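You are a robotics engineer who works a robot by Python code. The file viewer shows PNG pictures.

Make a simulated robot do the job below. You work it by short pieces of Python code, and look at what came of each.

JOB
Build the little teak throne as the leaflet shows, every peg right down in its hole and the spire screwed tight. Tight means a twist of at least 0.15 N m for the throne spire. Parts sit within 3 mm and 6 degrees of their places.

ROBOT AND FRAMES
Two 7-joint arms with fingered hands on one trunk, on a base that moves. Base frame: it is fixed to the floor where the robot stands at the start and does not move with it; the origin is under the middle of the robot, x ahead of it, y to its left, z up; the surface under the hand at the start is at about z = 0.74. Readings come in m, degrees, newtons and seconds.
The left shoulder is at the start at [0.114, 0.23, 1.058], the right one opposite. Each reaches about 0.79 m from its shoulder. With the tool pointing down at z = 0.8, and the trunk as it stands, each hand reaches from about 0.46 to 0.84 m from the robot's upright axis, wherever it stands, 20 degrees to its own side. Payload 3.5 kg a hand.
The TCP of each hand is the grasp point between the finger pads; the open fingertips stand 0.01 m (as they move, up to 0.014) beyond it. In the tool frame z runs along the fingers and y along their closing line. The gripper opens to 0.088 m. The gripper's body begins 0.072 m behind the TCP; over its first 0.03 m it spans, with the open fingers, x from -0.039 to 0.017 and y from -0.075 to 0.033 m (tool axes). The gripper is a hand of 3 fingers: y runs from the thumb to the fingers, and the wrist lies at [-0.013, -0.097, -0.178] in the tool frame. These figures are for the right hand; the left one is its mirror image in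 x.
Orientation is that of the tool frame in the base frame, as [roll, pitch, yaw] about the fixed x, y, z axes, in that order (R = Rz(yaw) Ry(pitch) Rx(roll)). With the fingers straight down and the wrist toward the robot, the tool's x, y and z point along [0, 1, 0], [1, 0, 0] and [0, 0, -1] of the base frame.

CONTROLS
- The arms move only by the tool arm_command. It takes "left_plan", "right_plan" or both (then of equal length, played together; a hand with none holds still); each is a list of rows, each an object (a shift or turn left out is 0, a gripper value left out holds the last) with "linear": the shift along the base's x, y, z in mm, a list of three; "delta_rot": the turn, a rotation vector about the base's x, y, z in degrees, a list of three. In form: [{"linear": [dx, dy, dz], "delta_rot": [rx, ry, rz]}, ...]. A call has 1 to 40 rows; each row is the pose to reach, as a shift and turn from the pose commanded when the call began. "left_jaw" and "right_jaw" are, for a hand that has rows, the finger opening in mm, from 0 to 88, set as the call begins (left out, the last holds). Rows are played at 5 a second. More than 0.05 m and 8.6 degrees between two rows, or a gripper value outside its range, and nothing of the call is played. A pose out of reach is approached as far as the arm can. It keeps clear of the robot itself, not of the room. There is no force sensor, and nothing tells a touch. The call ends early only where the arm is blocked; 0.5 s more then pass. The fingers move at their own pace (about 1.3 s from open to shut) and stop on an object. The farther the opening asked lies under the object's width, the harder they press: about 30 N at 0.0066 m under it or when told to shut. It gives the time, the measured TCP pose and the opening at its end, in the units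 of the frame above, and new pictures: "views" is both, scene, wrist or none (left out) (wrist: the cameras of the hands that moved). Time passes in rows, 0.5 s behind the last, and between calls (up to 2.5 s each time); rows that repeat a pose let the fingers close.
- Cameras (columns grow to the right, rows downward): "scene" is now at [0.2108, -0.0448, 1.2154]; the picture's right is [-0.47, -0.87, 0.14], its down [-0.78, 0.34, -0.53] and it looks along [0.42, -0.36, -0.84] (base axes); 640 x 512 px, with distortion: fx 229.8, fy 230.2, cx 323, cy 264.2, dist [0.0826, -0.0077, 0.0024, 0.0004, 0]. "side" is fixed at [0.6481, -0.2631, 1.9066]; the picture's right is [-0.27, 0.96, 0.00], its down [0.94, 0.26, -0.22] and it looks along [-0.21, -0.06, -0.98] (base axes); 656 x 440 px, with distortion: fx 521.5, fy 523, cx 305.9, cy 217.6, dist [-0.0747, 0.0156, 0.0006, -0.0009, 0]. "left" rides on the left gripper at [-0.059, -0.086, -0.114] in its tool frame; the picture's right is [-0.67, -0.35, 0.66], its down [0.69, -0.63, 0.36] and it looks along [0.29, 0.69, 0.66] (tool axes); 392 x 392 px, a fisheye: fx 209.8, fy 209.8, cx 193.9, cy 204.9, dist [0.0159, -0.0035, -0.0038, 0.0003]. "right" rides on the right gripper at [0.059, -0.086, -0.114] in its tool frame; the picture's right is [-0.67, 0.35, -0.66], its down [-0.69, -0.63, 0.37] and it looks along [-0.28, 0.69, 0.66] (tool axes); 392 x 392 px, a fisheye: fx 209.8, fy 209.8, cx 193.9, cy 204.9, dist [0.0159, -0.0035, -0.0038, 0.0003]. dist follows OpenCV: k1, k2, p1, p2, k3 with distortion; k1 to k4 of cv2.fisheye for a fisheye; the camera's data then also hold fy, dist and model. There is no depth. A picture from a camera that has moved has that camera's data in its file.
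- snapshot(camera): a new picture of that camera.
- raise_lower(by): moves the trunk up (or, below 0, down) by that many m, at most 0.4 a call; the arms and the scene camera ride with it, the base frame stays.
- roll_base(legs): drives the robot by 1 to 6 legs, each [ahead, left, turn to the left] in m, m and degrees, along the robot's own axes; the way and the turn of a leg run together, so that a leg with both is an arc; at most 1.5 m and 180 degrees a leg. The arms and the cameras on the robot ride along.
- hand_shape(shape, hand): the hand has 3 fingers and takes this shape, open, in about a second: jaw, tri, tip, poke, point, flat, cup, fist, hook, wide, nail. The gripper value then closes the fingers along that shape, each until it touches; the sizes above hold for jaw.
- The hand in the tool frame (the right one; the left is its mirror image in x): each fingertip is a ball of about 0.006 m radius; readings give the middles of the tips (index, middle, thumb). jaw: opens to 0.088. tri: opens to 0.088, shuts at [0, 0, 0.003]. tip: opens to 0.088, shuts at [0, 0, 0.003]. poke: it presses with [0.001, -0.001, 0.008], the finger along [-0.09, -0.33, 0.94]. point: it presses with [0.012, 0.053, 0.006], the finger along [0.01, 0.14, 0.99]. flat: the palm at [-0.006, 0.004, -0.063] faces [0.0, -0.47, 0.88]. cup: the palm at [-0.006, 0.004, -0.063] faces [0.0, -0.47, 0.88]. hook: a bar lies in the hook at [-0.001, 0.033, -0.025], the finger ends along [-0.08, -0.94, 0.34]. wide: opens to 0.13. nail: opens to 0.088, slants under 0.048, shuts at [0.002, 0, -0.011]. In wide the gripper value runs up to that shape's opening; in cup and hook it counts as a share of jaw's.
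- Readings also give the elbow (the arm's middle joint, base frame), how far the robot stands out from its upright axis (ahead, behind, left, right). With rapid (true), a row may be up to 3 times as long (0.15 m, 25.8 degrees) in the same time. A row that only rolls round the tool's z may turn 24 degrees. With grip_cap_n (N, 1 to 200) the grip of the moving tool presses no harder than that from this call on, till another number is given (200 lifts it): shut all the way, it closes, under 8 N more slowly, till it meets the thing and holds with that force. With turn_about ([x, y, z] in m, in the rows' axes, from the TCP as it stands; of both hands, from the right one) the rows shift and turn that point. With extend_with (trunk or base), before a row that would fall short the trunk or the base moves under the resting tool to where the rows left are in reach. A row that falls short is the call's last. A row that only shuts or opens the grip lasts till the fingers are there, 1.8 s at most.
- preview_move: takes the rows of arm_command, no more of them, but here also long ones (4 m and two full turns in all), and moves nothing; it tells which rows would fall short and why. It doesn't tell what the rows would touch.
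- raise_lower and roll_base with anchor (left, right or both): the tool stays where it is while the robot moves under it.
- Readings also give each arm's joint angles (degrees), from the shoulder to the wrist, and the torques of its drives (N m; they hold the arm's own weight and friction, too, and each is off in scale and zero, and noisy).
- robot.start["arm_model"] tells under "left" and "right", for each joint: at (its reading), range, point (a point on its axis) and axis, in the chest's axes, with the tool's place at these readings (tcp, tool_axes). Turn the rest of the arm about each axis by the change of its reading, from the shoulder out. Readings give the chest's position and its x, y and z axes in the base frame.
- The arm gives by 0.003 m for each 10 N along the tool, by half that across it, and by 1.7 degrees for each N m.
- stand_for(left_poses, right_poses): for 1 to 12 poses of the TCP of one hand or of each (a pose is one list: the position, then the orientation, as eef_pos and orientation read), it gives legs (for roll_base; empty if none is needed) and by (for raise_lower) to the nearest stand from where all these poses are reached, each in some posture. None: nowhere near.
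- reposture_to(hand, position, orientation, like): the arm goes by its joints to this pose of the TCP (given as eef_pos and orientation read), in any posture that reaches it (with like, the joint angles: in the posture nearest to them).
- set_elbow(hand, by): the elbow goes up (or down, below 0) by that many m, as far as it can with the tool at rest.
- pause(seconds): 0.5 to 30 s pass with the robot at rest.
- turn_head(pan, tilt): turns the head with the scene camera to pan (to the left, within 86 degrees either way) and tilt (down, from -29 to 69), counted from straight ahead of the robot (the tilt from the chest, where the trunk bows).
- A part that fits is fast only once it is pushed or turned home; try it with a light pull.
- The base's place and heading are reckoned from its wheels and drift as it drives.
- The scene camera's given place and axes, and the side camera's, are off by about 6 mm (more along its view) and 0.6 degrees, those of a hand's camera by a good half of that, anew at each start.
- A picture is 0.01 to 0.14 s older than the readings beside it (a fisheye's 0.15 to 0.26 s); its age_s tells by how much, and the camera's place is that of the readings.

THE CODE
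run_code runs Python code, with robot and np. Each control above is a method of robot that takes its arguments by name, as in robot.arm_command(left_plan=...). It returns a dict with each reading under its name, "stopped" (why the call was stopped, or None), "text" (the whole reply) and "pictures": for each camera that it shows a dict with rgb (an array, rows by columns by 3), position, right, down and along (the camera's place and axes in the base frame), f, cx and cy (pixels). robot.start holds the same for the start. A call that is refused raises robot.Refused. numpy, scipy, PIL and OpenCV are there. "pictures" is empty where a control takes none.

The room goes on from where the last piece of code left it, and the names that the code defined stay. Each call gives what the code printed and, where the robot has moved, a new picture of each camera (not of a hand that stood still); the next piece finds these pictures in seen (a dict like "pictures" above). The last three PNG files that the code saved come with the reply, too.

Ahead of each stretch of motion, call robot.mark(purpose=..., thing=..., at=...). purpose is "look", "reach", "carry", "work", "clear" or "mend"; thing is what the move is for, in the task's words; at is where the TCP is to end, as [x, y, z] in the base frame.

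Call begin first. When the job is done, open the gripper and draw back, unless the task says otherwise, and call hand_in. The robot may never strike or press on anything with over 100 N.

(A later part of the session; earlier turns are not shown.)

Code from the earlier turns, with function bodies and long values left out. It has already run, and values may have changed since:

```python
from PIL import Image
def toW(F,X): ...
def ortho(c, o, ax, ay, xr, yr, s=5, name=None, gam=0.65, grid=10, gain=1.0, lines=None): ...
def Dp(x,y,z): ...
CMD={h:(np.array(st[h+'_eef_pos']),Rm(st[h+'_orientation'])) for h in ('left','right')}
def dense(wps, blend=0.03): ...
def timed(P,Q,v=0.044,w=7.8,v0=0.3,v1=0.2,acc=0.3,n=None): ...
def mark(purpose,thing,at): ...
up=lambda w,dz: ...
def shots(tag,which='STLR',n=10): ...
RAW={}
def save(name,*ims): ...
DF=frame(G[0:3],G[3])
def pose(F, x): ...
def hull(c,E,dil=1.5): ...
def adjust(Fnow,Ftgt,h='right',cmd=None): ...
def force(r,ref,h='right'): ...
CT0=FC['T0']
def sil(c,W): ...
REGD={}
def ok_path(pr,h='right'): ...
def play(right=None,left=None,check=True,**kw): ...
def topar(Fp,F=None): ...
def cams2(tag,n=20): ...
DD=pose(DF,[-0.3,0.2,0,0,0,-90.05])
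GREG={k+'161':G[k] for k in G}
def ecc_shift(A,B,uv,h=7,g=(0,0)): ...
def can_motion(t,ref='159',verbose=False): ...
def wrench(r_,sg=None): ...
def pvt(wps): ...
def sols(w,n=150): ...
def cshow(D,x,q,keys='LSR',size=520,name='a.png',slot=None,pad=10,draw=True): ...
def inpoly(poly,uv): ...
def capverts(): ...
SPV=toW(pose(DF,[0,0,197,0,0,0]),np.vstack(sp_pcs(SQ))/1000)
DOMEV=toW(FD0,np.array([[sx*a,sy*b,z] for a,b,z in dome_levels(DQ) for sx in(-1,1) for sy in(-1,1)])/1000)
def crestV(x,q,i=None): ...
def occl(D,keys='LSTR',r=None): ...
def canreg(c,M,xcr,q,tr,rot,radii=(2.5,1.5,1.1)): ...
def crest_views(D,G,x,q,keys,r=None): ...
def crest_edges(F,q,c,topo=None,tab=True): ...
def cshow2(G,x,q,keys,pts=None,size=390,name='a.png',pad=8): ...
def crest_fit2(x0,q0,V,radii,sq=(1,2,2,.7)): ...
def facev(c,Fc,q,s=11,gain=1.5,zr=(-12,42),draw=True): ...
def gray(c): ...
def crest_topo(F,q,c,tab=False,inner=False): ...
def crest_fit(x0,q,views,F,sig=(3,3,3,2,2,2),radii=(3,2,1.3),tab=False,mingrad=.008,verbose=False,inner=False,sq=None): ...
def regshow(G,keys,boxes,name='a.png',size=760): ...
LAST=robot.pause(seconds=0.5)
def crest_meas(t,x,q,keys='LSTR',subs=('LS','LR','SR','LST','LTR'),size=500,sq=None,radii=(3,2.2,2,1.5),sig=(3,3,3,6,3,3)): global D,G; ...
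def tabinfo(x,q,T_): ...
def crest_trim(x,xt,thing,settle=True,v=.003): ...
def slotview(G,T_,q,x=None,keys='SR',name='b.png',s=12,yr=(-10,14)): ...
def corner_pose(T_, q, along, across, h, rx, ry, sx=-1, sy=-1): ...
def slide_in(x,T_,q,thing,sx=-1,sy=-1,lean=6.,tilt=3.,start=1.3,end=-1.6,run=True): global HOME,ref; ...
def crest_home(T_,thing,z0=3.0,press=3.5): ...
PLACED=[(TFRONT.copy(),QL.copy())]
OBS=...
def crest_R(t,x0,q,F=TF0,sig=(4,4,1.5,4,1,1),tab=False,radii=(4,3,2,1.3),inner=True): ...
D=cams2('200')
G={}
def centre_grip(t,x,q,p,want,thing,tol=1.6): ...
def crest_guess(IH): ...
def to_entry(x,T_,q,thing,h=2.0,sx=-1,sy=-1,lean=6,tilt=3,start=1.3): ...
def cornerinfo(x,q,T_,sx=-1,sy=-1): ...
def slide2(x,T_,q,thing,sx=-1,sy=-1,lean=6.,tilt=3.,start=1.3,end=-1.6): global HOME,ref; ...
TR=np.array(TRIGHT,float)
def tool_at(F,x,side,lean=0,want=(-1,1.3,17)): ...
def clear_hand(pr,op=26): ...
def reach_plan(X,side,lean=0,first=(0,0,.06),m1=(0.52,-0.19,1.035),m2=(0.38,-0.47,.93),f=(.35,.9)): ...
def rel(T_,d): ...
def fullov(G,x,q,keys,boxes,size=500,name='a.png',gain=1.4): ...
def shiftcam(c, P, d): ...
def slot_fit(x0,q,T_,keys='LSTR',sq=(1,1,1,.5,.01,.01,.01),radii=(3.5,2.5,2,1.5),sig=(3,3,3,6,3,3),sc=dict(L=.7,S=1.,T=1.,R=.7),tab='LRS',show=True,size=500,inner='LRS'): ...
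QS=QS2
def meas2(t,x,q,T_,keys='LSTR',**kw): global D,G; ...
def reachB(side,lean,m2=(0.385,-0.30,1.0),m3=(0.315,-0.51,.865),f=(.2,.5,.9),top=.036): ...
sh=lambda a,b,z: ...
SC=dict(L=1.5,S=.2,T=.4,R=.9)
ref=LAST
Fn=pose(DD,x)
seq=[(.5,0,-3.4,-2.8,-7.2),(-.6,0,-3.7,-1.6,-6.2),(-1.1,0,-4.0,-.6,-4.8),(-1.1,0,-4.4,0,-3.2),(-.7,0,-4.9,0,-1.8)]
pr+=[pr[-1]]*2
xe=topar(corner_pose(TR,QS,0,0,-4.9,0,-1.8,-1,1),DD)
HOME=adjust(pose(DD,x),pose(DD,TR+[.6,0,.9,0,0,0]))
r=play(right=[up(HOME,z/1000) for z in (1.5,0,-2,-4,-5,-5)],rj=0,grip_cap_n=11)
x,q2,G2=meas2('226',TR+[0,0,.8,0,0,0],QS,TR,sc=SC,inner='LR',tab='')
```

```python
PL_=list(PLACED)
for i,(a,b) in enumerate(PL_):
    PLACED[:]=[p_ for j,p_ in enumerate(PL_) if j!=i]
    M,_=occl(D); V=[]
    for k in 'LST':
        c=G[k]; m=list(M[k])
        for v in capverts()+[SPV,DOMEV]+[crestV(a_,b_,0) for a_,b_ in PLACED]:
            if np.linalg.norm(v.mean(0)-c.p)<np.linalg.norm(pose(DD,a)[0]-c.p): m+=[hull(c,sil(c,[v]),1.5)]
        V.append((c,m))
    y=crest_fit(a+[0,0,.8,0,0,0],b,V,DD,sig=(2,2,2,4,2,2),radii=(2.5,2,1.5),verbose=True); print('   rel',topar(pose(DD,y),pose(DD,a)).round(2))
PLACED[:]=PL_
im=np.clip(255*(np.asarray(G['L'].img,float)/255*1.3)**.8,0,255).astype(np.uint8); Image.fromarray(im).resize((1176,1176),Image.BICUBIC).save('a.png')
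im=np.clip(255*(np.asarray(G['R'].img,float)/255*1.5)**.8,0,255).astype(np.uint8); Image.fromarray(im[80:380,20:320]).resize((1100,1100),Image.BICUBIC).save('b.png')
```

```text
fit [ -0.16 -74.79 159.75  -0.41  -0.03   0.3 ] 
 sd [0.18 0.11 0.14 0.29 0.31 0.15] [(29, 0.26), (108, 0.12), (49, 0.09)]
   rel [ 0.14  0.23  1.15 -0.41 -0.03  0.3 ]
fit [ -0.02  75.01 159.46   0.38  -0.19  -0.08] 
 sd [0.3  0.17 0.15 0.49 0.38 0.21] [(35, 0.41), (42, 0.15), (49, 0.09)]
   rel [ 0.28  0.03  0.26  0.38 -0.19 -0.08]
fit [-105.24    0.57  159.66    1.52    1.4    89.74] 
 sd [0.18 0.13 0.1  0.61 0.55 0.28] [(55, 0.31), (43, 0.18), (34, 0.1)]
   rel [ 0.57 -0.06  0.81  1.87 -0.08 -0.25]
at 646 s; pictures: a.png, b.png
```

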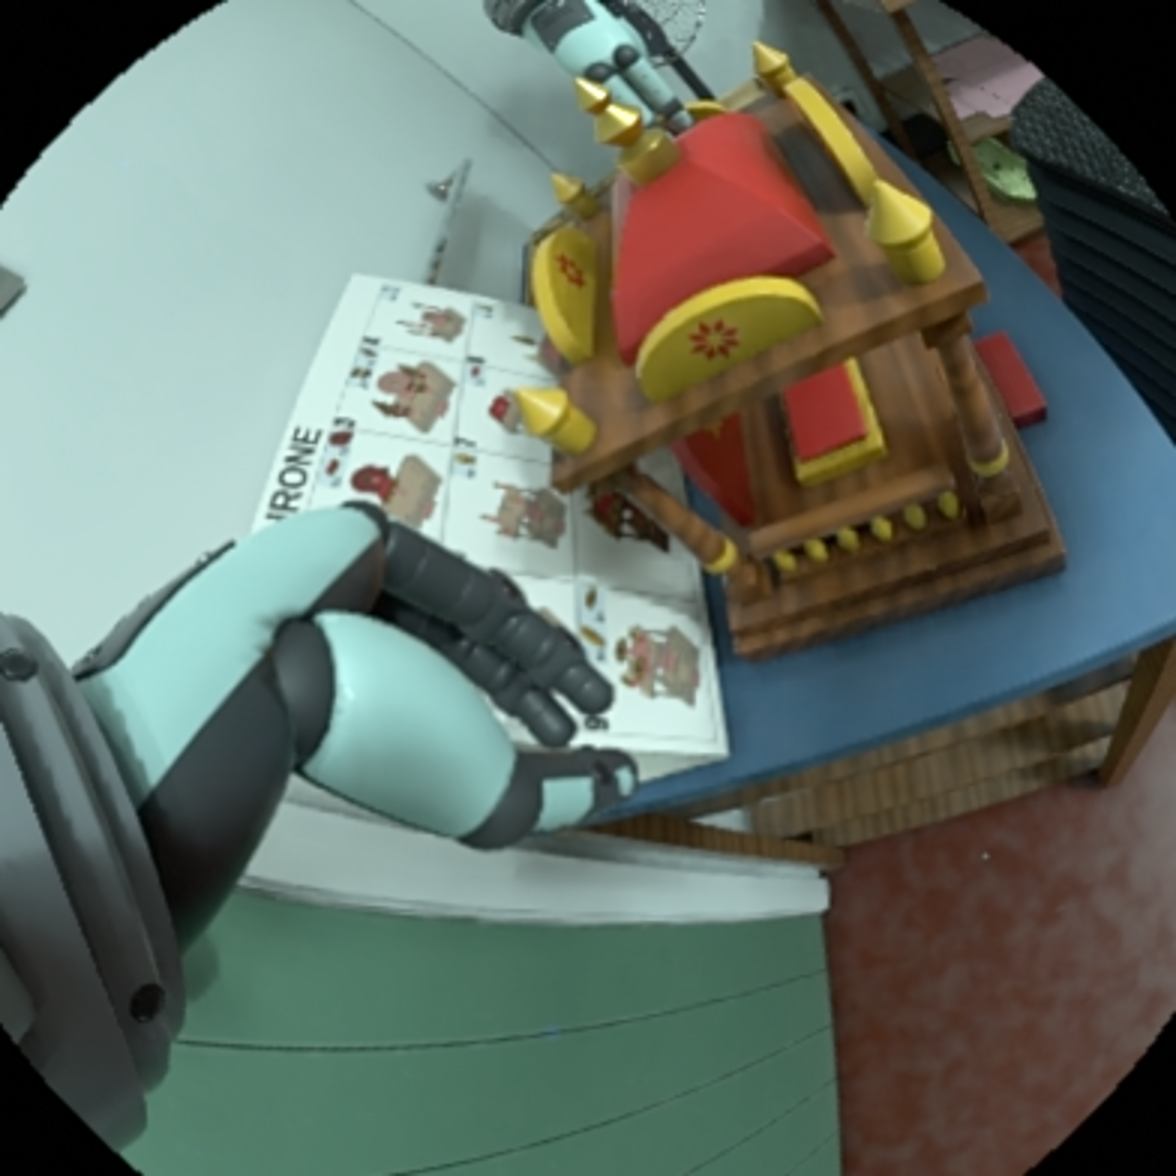

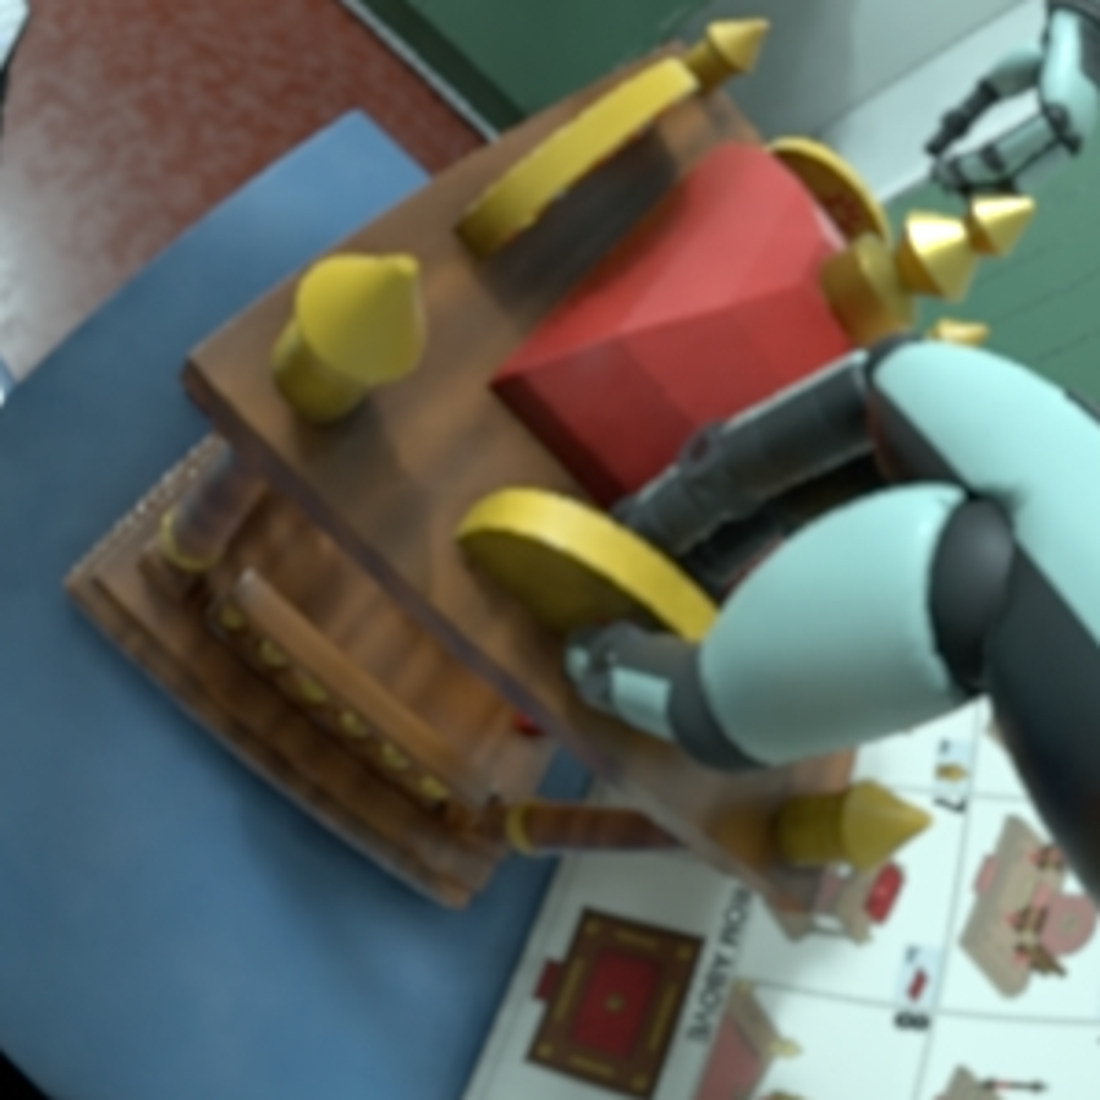

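```python
PLACED.append((TR.copy(),QS.copy()))
for xx,zz,rr in ((0,19,8),(16,16,8),(-16,16,8),(28,8,7),(-28,8,7)):
    OBS.append((toW(pose(DD,TR),np.array([[xx,0,zz]])/1000)[0],rr/1000))
c0=CMD['right']; mark('clear','short crest',c0[0]+[0,0,.003])
r=play(right=[up(c0,.0015),up(c0,.002),up(c0,.003)],rj=24); print(np.array(r['right_fingertips'])*1000)
c0=CMD['right']; l0=CMD['left']
endR=(toW(DF,np.array([[-25,-235,250]])/1000)[0],c0[1])
prR=timed(*dense([c0,up(c0,.062),endR],.025),v0=.3,v1=.1)
endL=(l0[0]+np.array([-.05,.07,.03]),l0[1]); prL=timed(*dense([l0,endL]),v0=.2,v1=.1,n=len(prR))
print(len(prR),len(prL),ok_path(prR),ok_path(prL,'left'),clear_hand(prR,24),endR[0],l0[0])
```

```text
t=647.3 right pos [ 0.4557 -0.1059  0.9502] err [-0.2  0.2  1.2] rot [ 0.17 -0.21  0.07] w 21.4 tq [8.95, 1.94, 4.62, -1.73, -0.02, 0.24, -0.06] stop None
[[  5.   15.7   2.5]
 [ -7.4  16.1   2.6]
 [ -0.5 -16.5   2.6]]
8 8 (True, 'every row is in reach') (True, 'every row is in reach') [3, 20, 40, 59, 82, 101, 113, 119] [ 0.3838 -0.2173  1.0305] [0.6302 0.1977 0.9697]
at 648 s; pictures: scene, right, side
```

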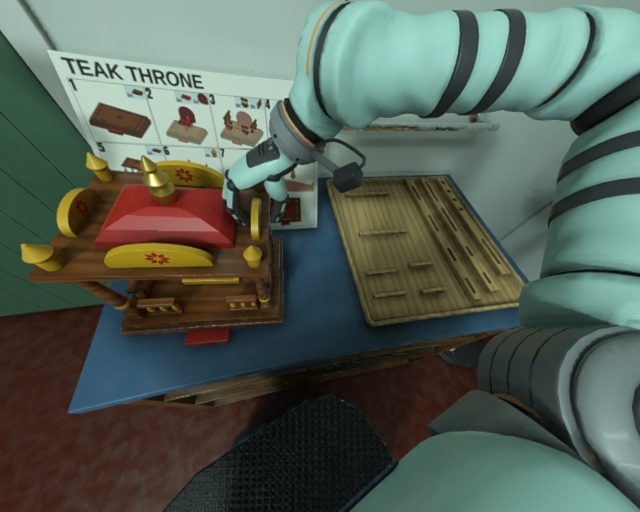

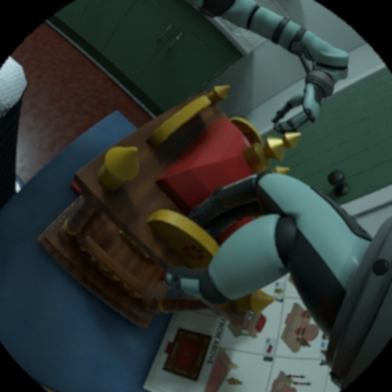

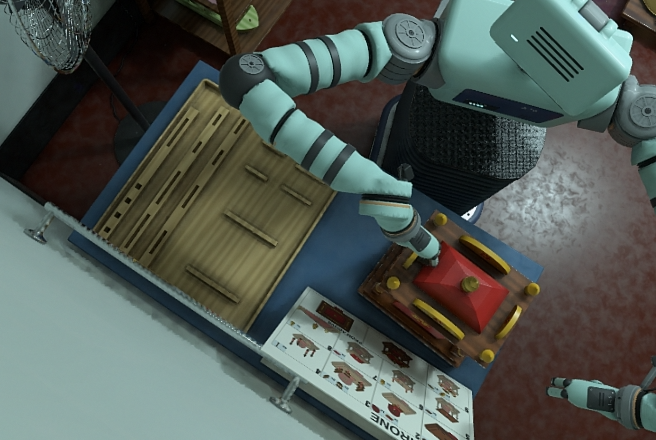

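```python
Dn=cams2('227'); print(can_motion('227',verbose=True)); print(wrench(LAST)[0], np.array(LAST['right_fingertips'])*1000, LAST['right_gripper_width'])
def crop(c,b,s=10,g=1.3): 
    im=np.clip(255*(np.asarray(c.img,float)/255*g)**.8,0,255).astype(np.uint8); return np.asarray(Image.fromarray(im[b[1]:b[3],b[0]:b[2]]).resize(((b[2]-b[0])*s,(b[3]-b[1])*s),Image.BICUBIC))
Image.fromarray(np.hstack([crop(RAW['S226'],(210,160,290,250),8),crop(RAW['S227'],(210,160,290,250),8)])).save('a.png')
Image.fromarray(np.hstack([crop(RAW['R226'],(130,150,270,300),5),crop(RAW['R227'],(130,150,270,300),5)])).save('b.png')
Image.fromarray(np.hstack([crop(RAW['L226'],(160,0,360,230),4),crop(RAW['L227'],(160,0,360,230),4)])).save('c.png')
```

```text
L 14 [-0.1  -0.51  0.24 -0.12 -0.04 -0.12] 0.09
S 8 [-0.56 -0.28  0.17  0.04 -0.05  0.08] 0.1
T 75 105 [4.   2.53] 0.993
T -75 105 [3.97 2.69] 0.986
T -75 -105 [3.7  2.38] 0.965
L -75 105 [2.67 2.69] 0.996
(array([-0.38,  8.01,  0.04,  1.21]), 4, np.float64(0.03))
[ 0.59  0.14 -2.92  0.09  0.09  0.1 ] [[  5.   15.7   2.5]
 [ -7.4  16.1   2.6]
 [ -0.5 -16.5   2.6]] 0.0214
at 648 s; pictures: a.png, b.png, c.png
```

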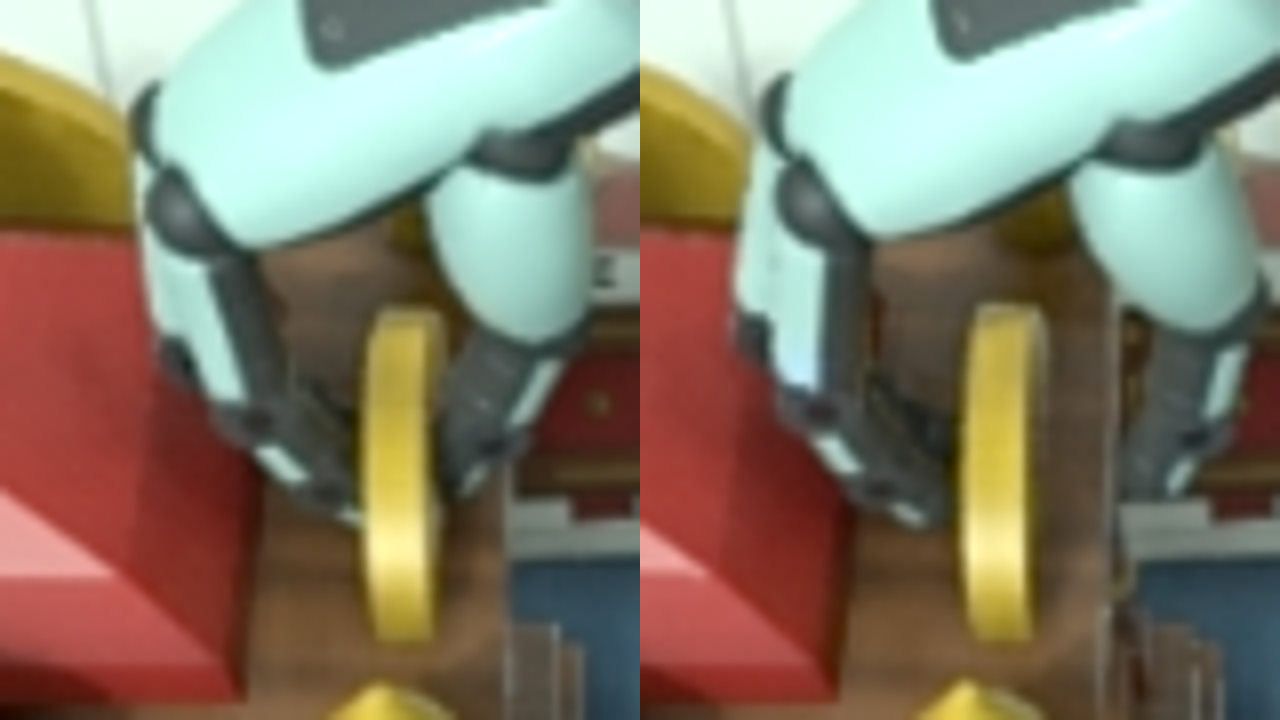

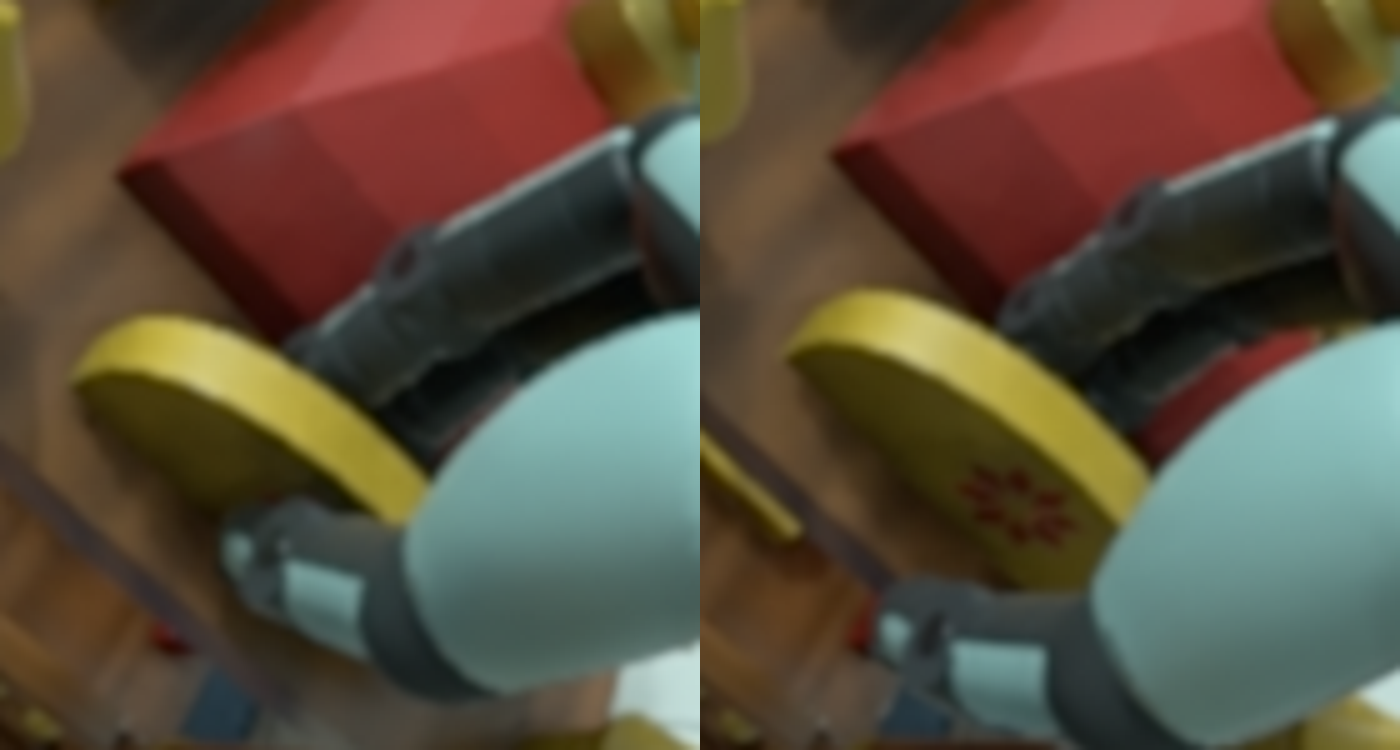

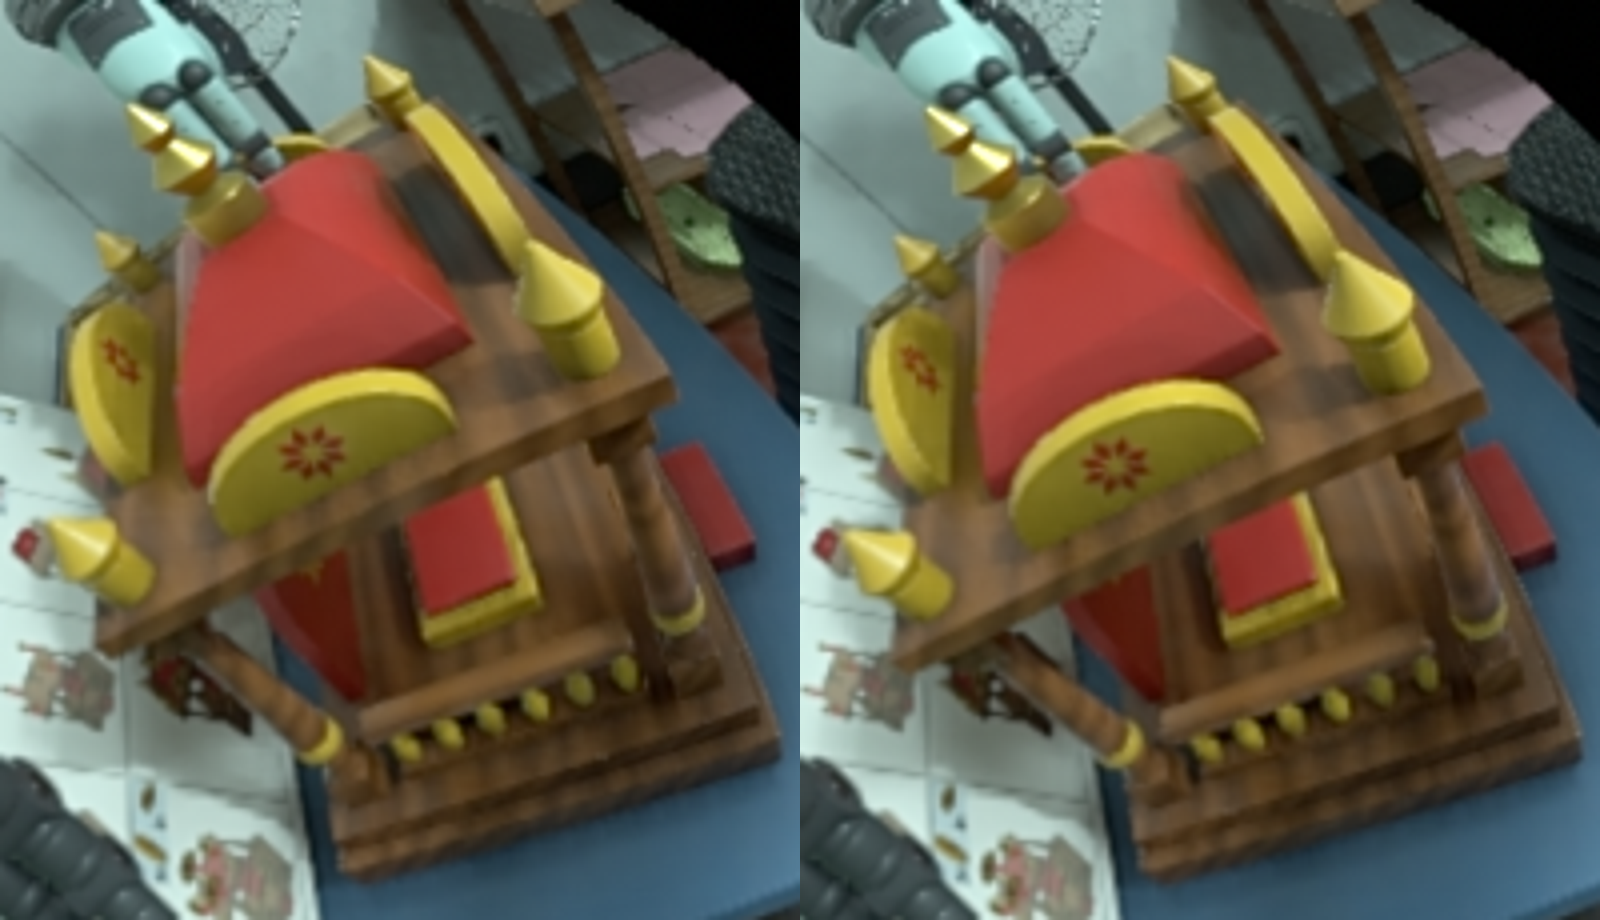

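```python
c0=CMD['right']; Ft=pose(DD,TR)
sh=lambda b,z:(c0[0]+Ft[1]@np.array([0,b,z])/1000,c0[1])
p0=[sh(-.8,1.2),sh(-1.6,2.5),sh(-2.2,4),sh(-2.5,6),sh(-2.5,8.5),sh(-2.5,12),sh(-2.5,18)]
prR=p0+timed(*dense([p0[-1],sh(-2.5,60),endR],.02),v0=.4,v1=.1); prR+=[prR[-1]]
mark('clear','short crest',endR[0]); r=play(right=prR); print(wrench(r)[0])
Dn=cams2('228'); print(can_motion('228',verbose=True))
```

```text
t=651.4 right pos [ 0.3845 -0.2167  1.0306] err [0.7 0.6 0.1] rot [ 0.17 -0.21  0.07] w 24.9 tq [6.0, -0.01, 4.59, -2.49, 0.02, 0.32, 0.04] stop None
[-1.3   0.17  0.26 -0.1  -0.1  -0.11]
L 14 [ 0.03 -0.23 -0.04 -0.15 -0.01 -0.14] 0.06
S 10 [-0.26  0.09  0.65  0.    0.01  0.04] 0.14
T 75 105 [0.57 0.05] 0.994
T 75 -105 [0.51 0.05] 0.995
T -75 105 [0.46 0.08] 0.993
T -75 -105 [0.14 0.16] 0.995
S 75 105 [-1.05  0.11] 0.998
S 75 -105 [-0.34  0.26] 0.979
S -75 105 [-1.01 -0.11] 0.998
S -75 -105 [-0.33 -0.29] 0.997
L 75 105 [0.07 0.67] 0.97
L 75 -105 [-0.03  0.05] 0.962
L -75 105 [0.33 0.22] 0.999
(array([-0.2 ,  0.71,  0.1 ,  0.15]), 11, np.float64(0.07))
at 651 s; pictures: scene, right, side
```

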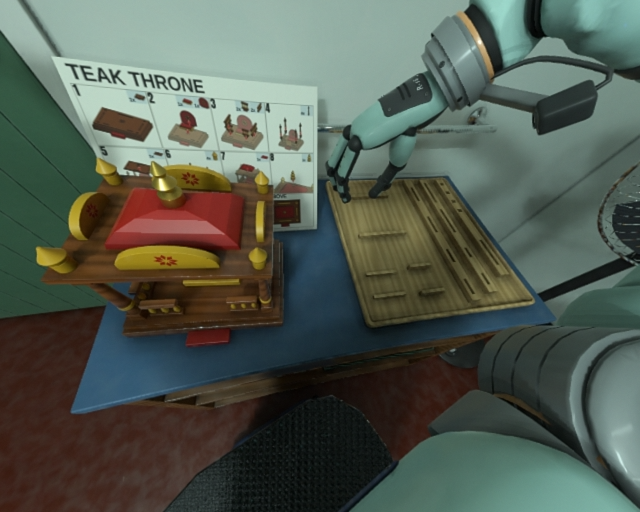

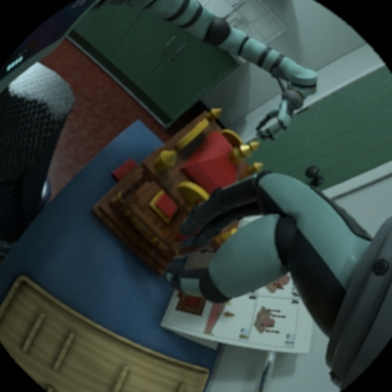

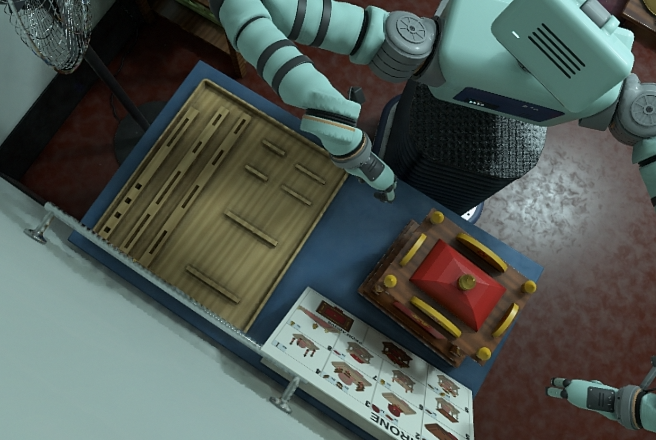

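```python
D=Dn; M,_=occl(D); G={}
for k,tr,rot in (('L',1,.15),('S',1,.15),('T',1,.05),('R',2,.4)):
    G[k],e=canreg(D[k],M[k],None,QS,tr,rot,radii=(3.5,2.5,1.5,1.1) if k=='R' else (2.5,1.5,1.1)); GREG[k+'228']=G[k]; print(' reg',k,e.round(2))
PL_=list(PLACED)
for i,(a,b) in enumerate(PL_):
    others=[p_ for j,p_ in enumerate(PL_) if j!=i]; V=[]
    for k in 'LSTR':
        c=G[k]; m=list(M[k])
        for v in capverts()+[SPV,DOMEV]+[crestV(a_,b_,0) for a_,b_ in others]:
            if np.linalg.norm(v.mean(0)-c.p)<np.linalg.norm(pose(DD,a)[0]-c.p): m+=[hull(c,sil(c,[v]),1.5)]
        V.append((c,m))
    y=crest_fit(a+[0,0,.8,0,0,0],b,V,DD,sig=(2,2,2,4,2,2),radii=(2.5,2,1.5)); print('crest',i,y.round(2),'rel',topar(pose(DD,y),pose(DD,a)).round(2))
# lower parts: shift since the picture taken just after the dome/spire work
def shift_at(k,t0,t1,P,h):
    c0=REGD[k+t0][1]; c1=REGD[k+t1][1]; uv=c0.proj(P)[0]; g=c1.proj(P)[0]-uv; s,cc=ecc_shift(c0.img,c1.img,uv,h,g)
    return None if s is None else ((s-g).round(2).tolist(),round(cc,3))
for nm,k,P,h in (('FL rail','S',Dp(-72,62,35),8),('FR rail','S',Dp(-72,-62,35),8),('FL pillar foot','S',Dp(-75,105,30),7),('FR pillar foot','S',Dp(-75,-105,30),7),('dais step','S',Dp(-110,0,0),10),
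                 ('left rail','L',Dp(0,105,35),12),('BL pillar foot','L',Dp(75,105,25),8),('FL pillar foot','L',Dp(-75,105,25),8),('seat','L',Dp(0,20,40),10),('backrest','L',Dp(72,20,60),7),('spire','S',Dp(0,0,230),10),('spire','L',Dp(0,0,230),12),('dome','S',Dp(-45,-70,170),9)):
    print(nm,k,shift_at(k,'195','228',P,h))
Image.fromarray(crop(G['S'],(25,140,305,360),4,1.25)).save('a.png'); Image.fromarray(crop(G['R'],(80,90,280,290),5,1.6)).save('b.png'); Image.fromarray(crop(G['T'],(345,195,555,385),5,1.5)).save('c.png')
```

```text
reg L [ 0.22 -0.57 -0.23 -0.06  0.01  0.04]
 reg S [ 0.12 -1.17 -0.58  0.09  0.01  0.06]
 reg T [ 0.4  -0.59  0.45 -0.   -0.01  0.  ]
 reg R [-0.2   0.65 -1.12 -0.23 -0.32 -0.29]
crest 0 [ -0.15 -74.57 159.74  -0.44  -0.04   0.35] rel [ 0.15  0.45  1.14 -0.44 -0.04  0.35]
crest 1 [ -0.12  75.07 159.3    0.49  -0.04  -0.09] rel [ 0.18  0.09  0.1   0.49 -0.04 -0.09]
crest 2 [-105.17    0.55  159.49    1.69    1.18   89.81] rel [ 0.55 -0.13  0.64  1.83 -0.32 -0.19]
crest 3 [103.22   0.3  160.15   4.59   2.68  90.64] rel [ 0.3   1.48  1.2   4.63 -1.21  0.7 ]
FL rail S ([0.19, -0.02], 0.991)
FR rail S ([0.38, -0.08], 0.987)
FL pillar foot S ([-0.12, 0.14], 0.989)
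FR pillar foot S ([0.0, -0.02], 0.99)
dais step S ([-2.14, 0.13], 0.975)
left rail L ([-0.11, -0.09], 0.984)
BL pillar foot L ([0.09, 0.12], 0.993)
FL pillar foot L ([0.19, 0.12], 0.982)
seat L ([0.27, 0.74], 0.988)
backrest L ([0.74, 0.85], 0.968)
spire S None
spire L ([-0.01, 0.4], 0.505)
dome S ([-0.19, 0.19], 0.744)
at 651 s; pictures: a.png, b.png, c.png
```

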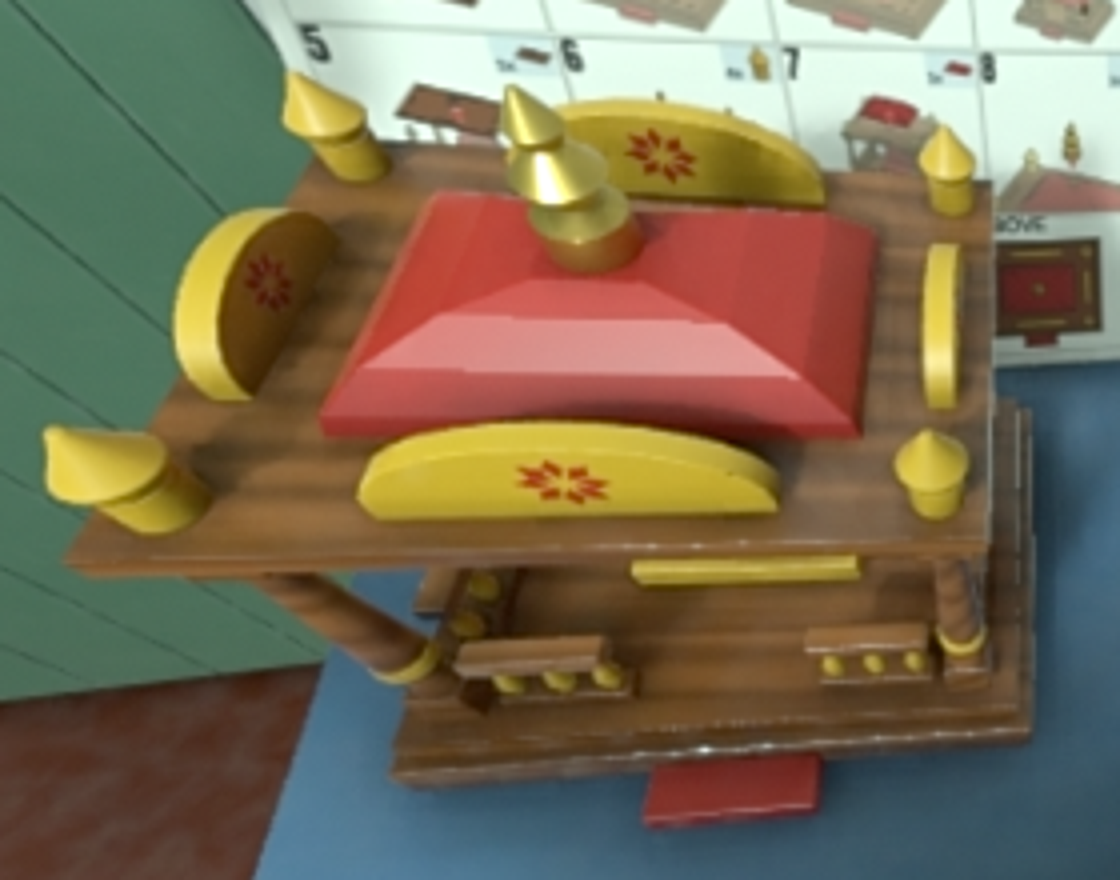

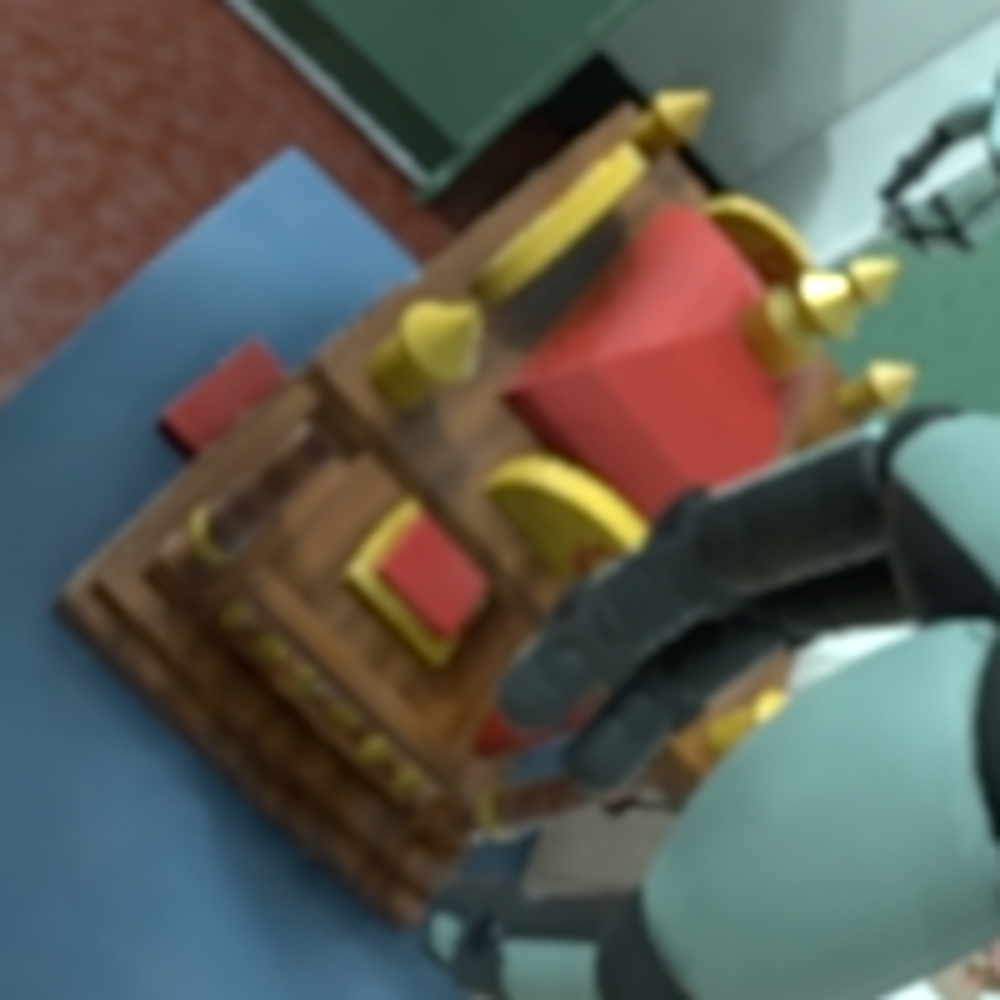

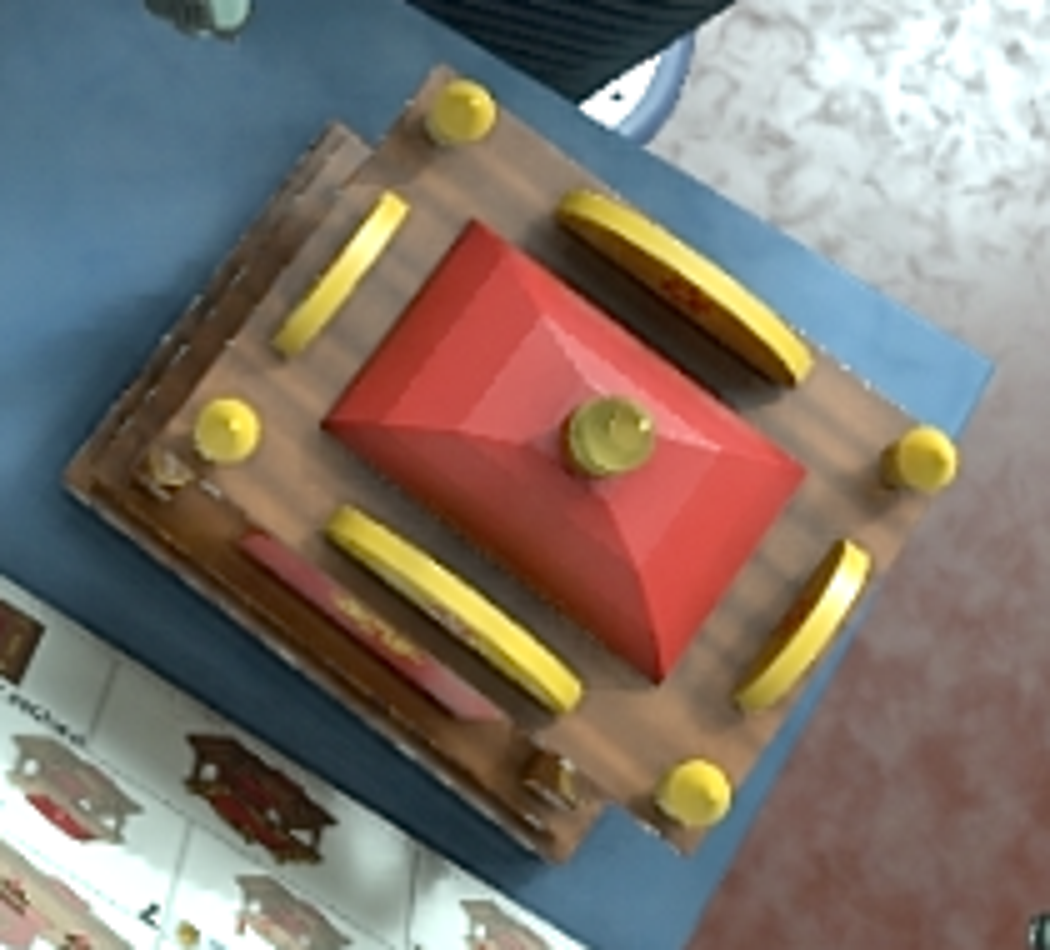

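```python
PL_=list(PLACED); PLACED[:]=PL_[:3]
others=PL_[:3]; a,b=PL_[3]; V=[]
for k in 'LSTR':
    c=G[k]; m=list(M[k])
    for v in capverts()+[SPV,DOMEV]+[crestV(a_,b_,0) for a_,b_ in others]:
        if np.linalg.norm(v.mean(0)-c.p)<np.linalg.norm(pose(DD,a)[0]-c.p): m+=[hull(c,sil(c,[v]),1.5)]
    V.append((c,m))
for nm,VV in (('LSTR',V),('ST',V[1:3]),('STR',V[1:]),('S',V[1:2]),('T',V[2:3])):
    for inner in (False,True):
        y=crest_fit(a+[0,0,.8,0,0,0],b,VV,DD,sig=(2,2,2,4,2,2),radii=(1.5,1.2),inner=inner); print(nm,inner,topar(pose(DD,y),pose(DD,a)).round(2))
cshow2(G,TR+[0,0,.8,0,0,0],QS,'LSTR',size=500); PLACED[:]=PL_
c0_=GREG['S226']; c1_=G['S']; Ft=pose(DD,TR)
ims=[ortho(c,toW(Ft,np.array([[0,0,.001]]))[0],Ft[1][:,0],Ft[1][:,1],(-45,65),(-14,16),s=9,gain=1.2,grid=5) for c in (c0_,c1_,GREG['T226'],G['T'])]
Image.fromarray(np.vstack(ims)).save('b.png')
```

```text
LSTR False [ 0.28  0.46  1.06  2.34 -0.7  -0.37]
LSTR True [ 0.69  0.31  0.53  1.46 -0.48 -0.36]
ST False [ 0.25  0.58  0.98  2.65 -0.57 -0.45]
ST True [ 0.25  0.41  0.86  1.79 -0.33 -0.42]
STR False [ 0.39  0.52  0.96  2.41 -0.81 -0.42]
STR True [ 0.84  0.5   0.42  1.94 -0.64 -0.37]
S False [ 0.39 -0.1   0.76  0.49 -0.29 -0.27]
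S True [ 0.59  0.04  0.38  0.37 -0.16 -0.28]
T False [ 0.2   0.82  0.75  3.61 -1.9  -0.58]
T True [ 0.18  0.69  0.56  2.76 -1.57 -0.67]
at 651 s; pictures: a.png, b.png
```

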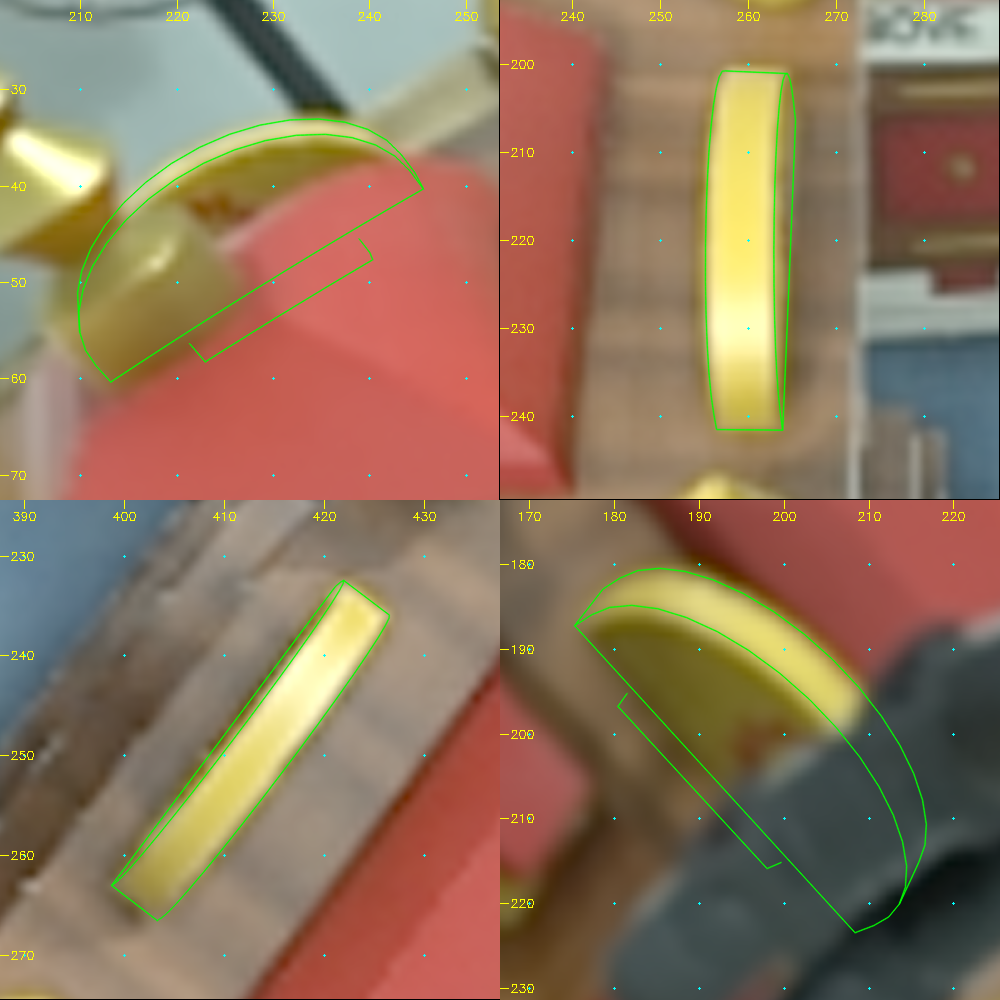

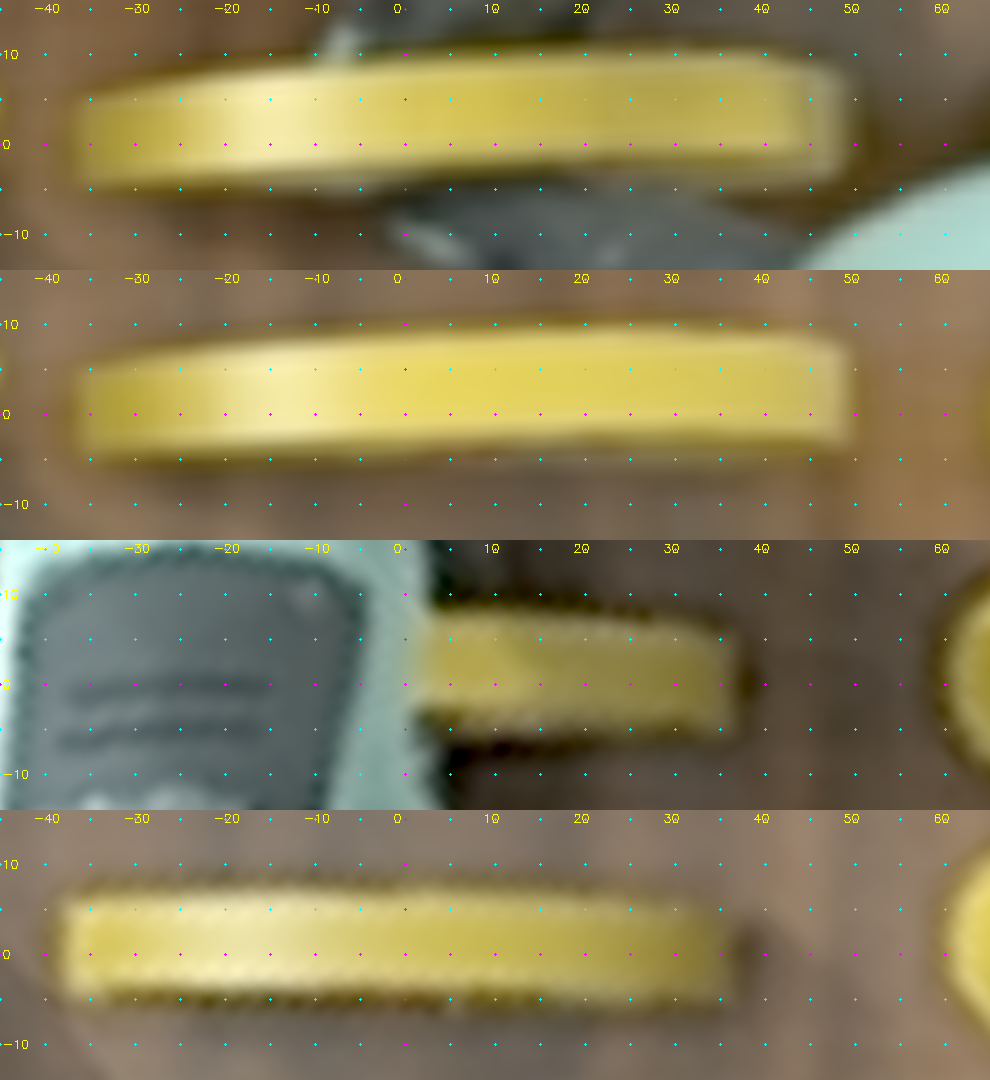

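```python
c0=CMD['right']; l0=CMD['left']
endL=(l0[0]+np.array([-.05,.07,.03]),l0[1]); prL=timed(*dense([l0,endL]),v0=.2,v1=.1,n=5)
eR=(c0[0]+np.array([0,-.05,0]),c0[1]); prR=timed(*dense([c0,eR]),v0=.2,v1=.1,n=len(prL))
mark('clear','throne',eR[0]); r=play(right=prR,left=prL,rj=70,lj=70)
print(r['left_gripper_width'],r['right_gripper_width'],r['left_eef_pos'],r['right_eef_pos'])
C=shots('229','ST'); c1=CT0.copy(); c1.img=C['T'].img
for P in [Dp(a,b,180) for a in (-75,75) for b in (-105,105)]+[Dp(0,0,230)]:
    print(ecc_shift(REGD['T228'][1].img,c1.img,c1.proj(P)[0],5,np.zeros(2)))
```

```text
t=653.0 right pos [ 0.3829 -0.2684  1.0309] err [-0.9 -1.1  0.4] rot [ 0.08 -0.17  0.07] w 68.9 tq [4.92, -0.57, 4.85, -2.44, 0.01, 0.3, 0.02] stop None
t=653.0 left pos [0.5792 0.269  1.0037] err [-1.   1.3  4. ] rot [-0.19 -0.12  0.25] w 70.8 tq [13.21, 5.02, 5.06, 0.74, 0.32, 0.23, 0.05] stop None
0.0708 0.0689 [0.5792, 0.269, 1.0037] [0.3829, -0.2684, 1.0309]
(array([0.0114, 0.0055]), 0.9995048818759315)
(array([ 0.0052, -0.008 ]), 0.9995425323426863)
(array([-0.0393, -0.0244]), 0.9990390084367639)
(array([0.0325, 0.0386]), 0.9991358920730985)
(array([0.0162, 0.0363]), 0.9979617651311439)
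at 653 s; pictures: scene, right, left, side
```

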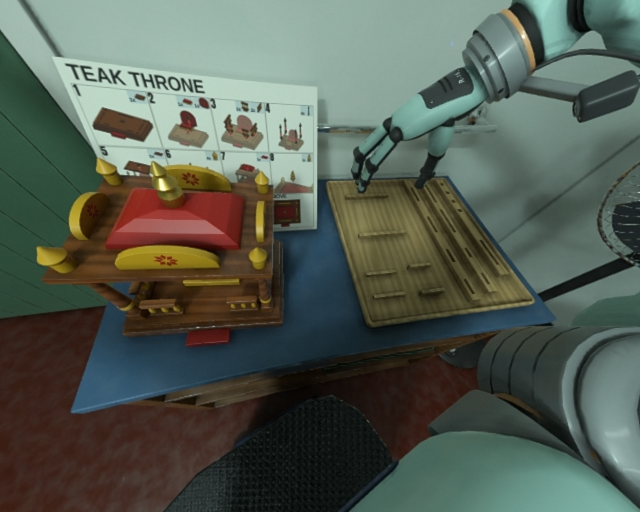

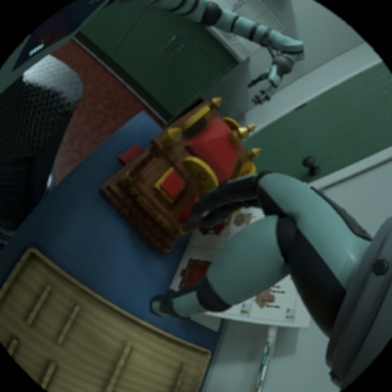

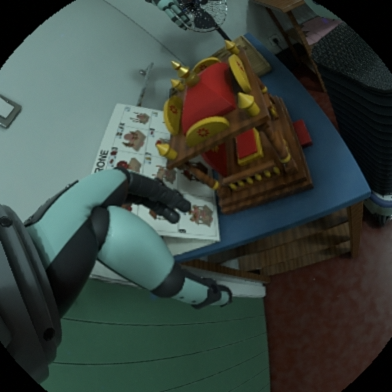

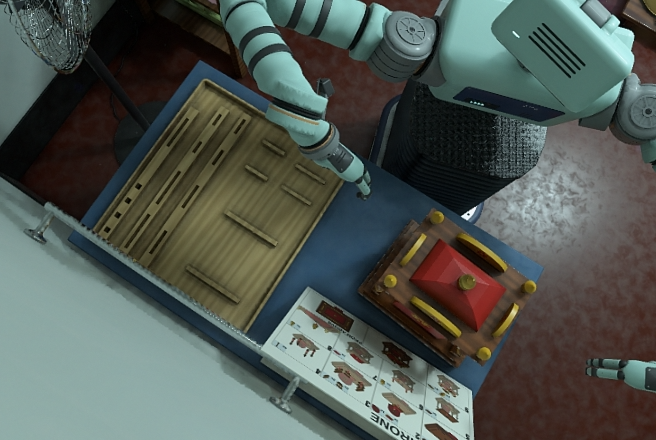

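Request:
hand_in()

```text
Handed in.
```

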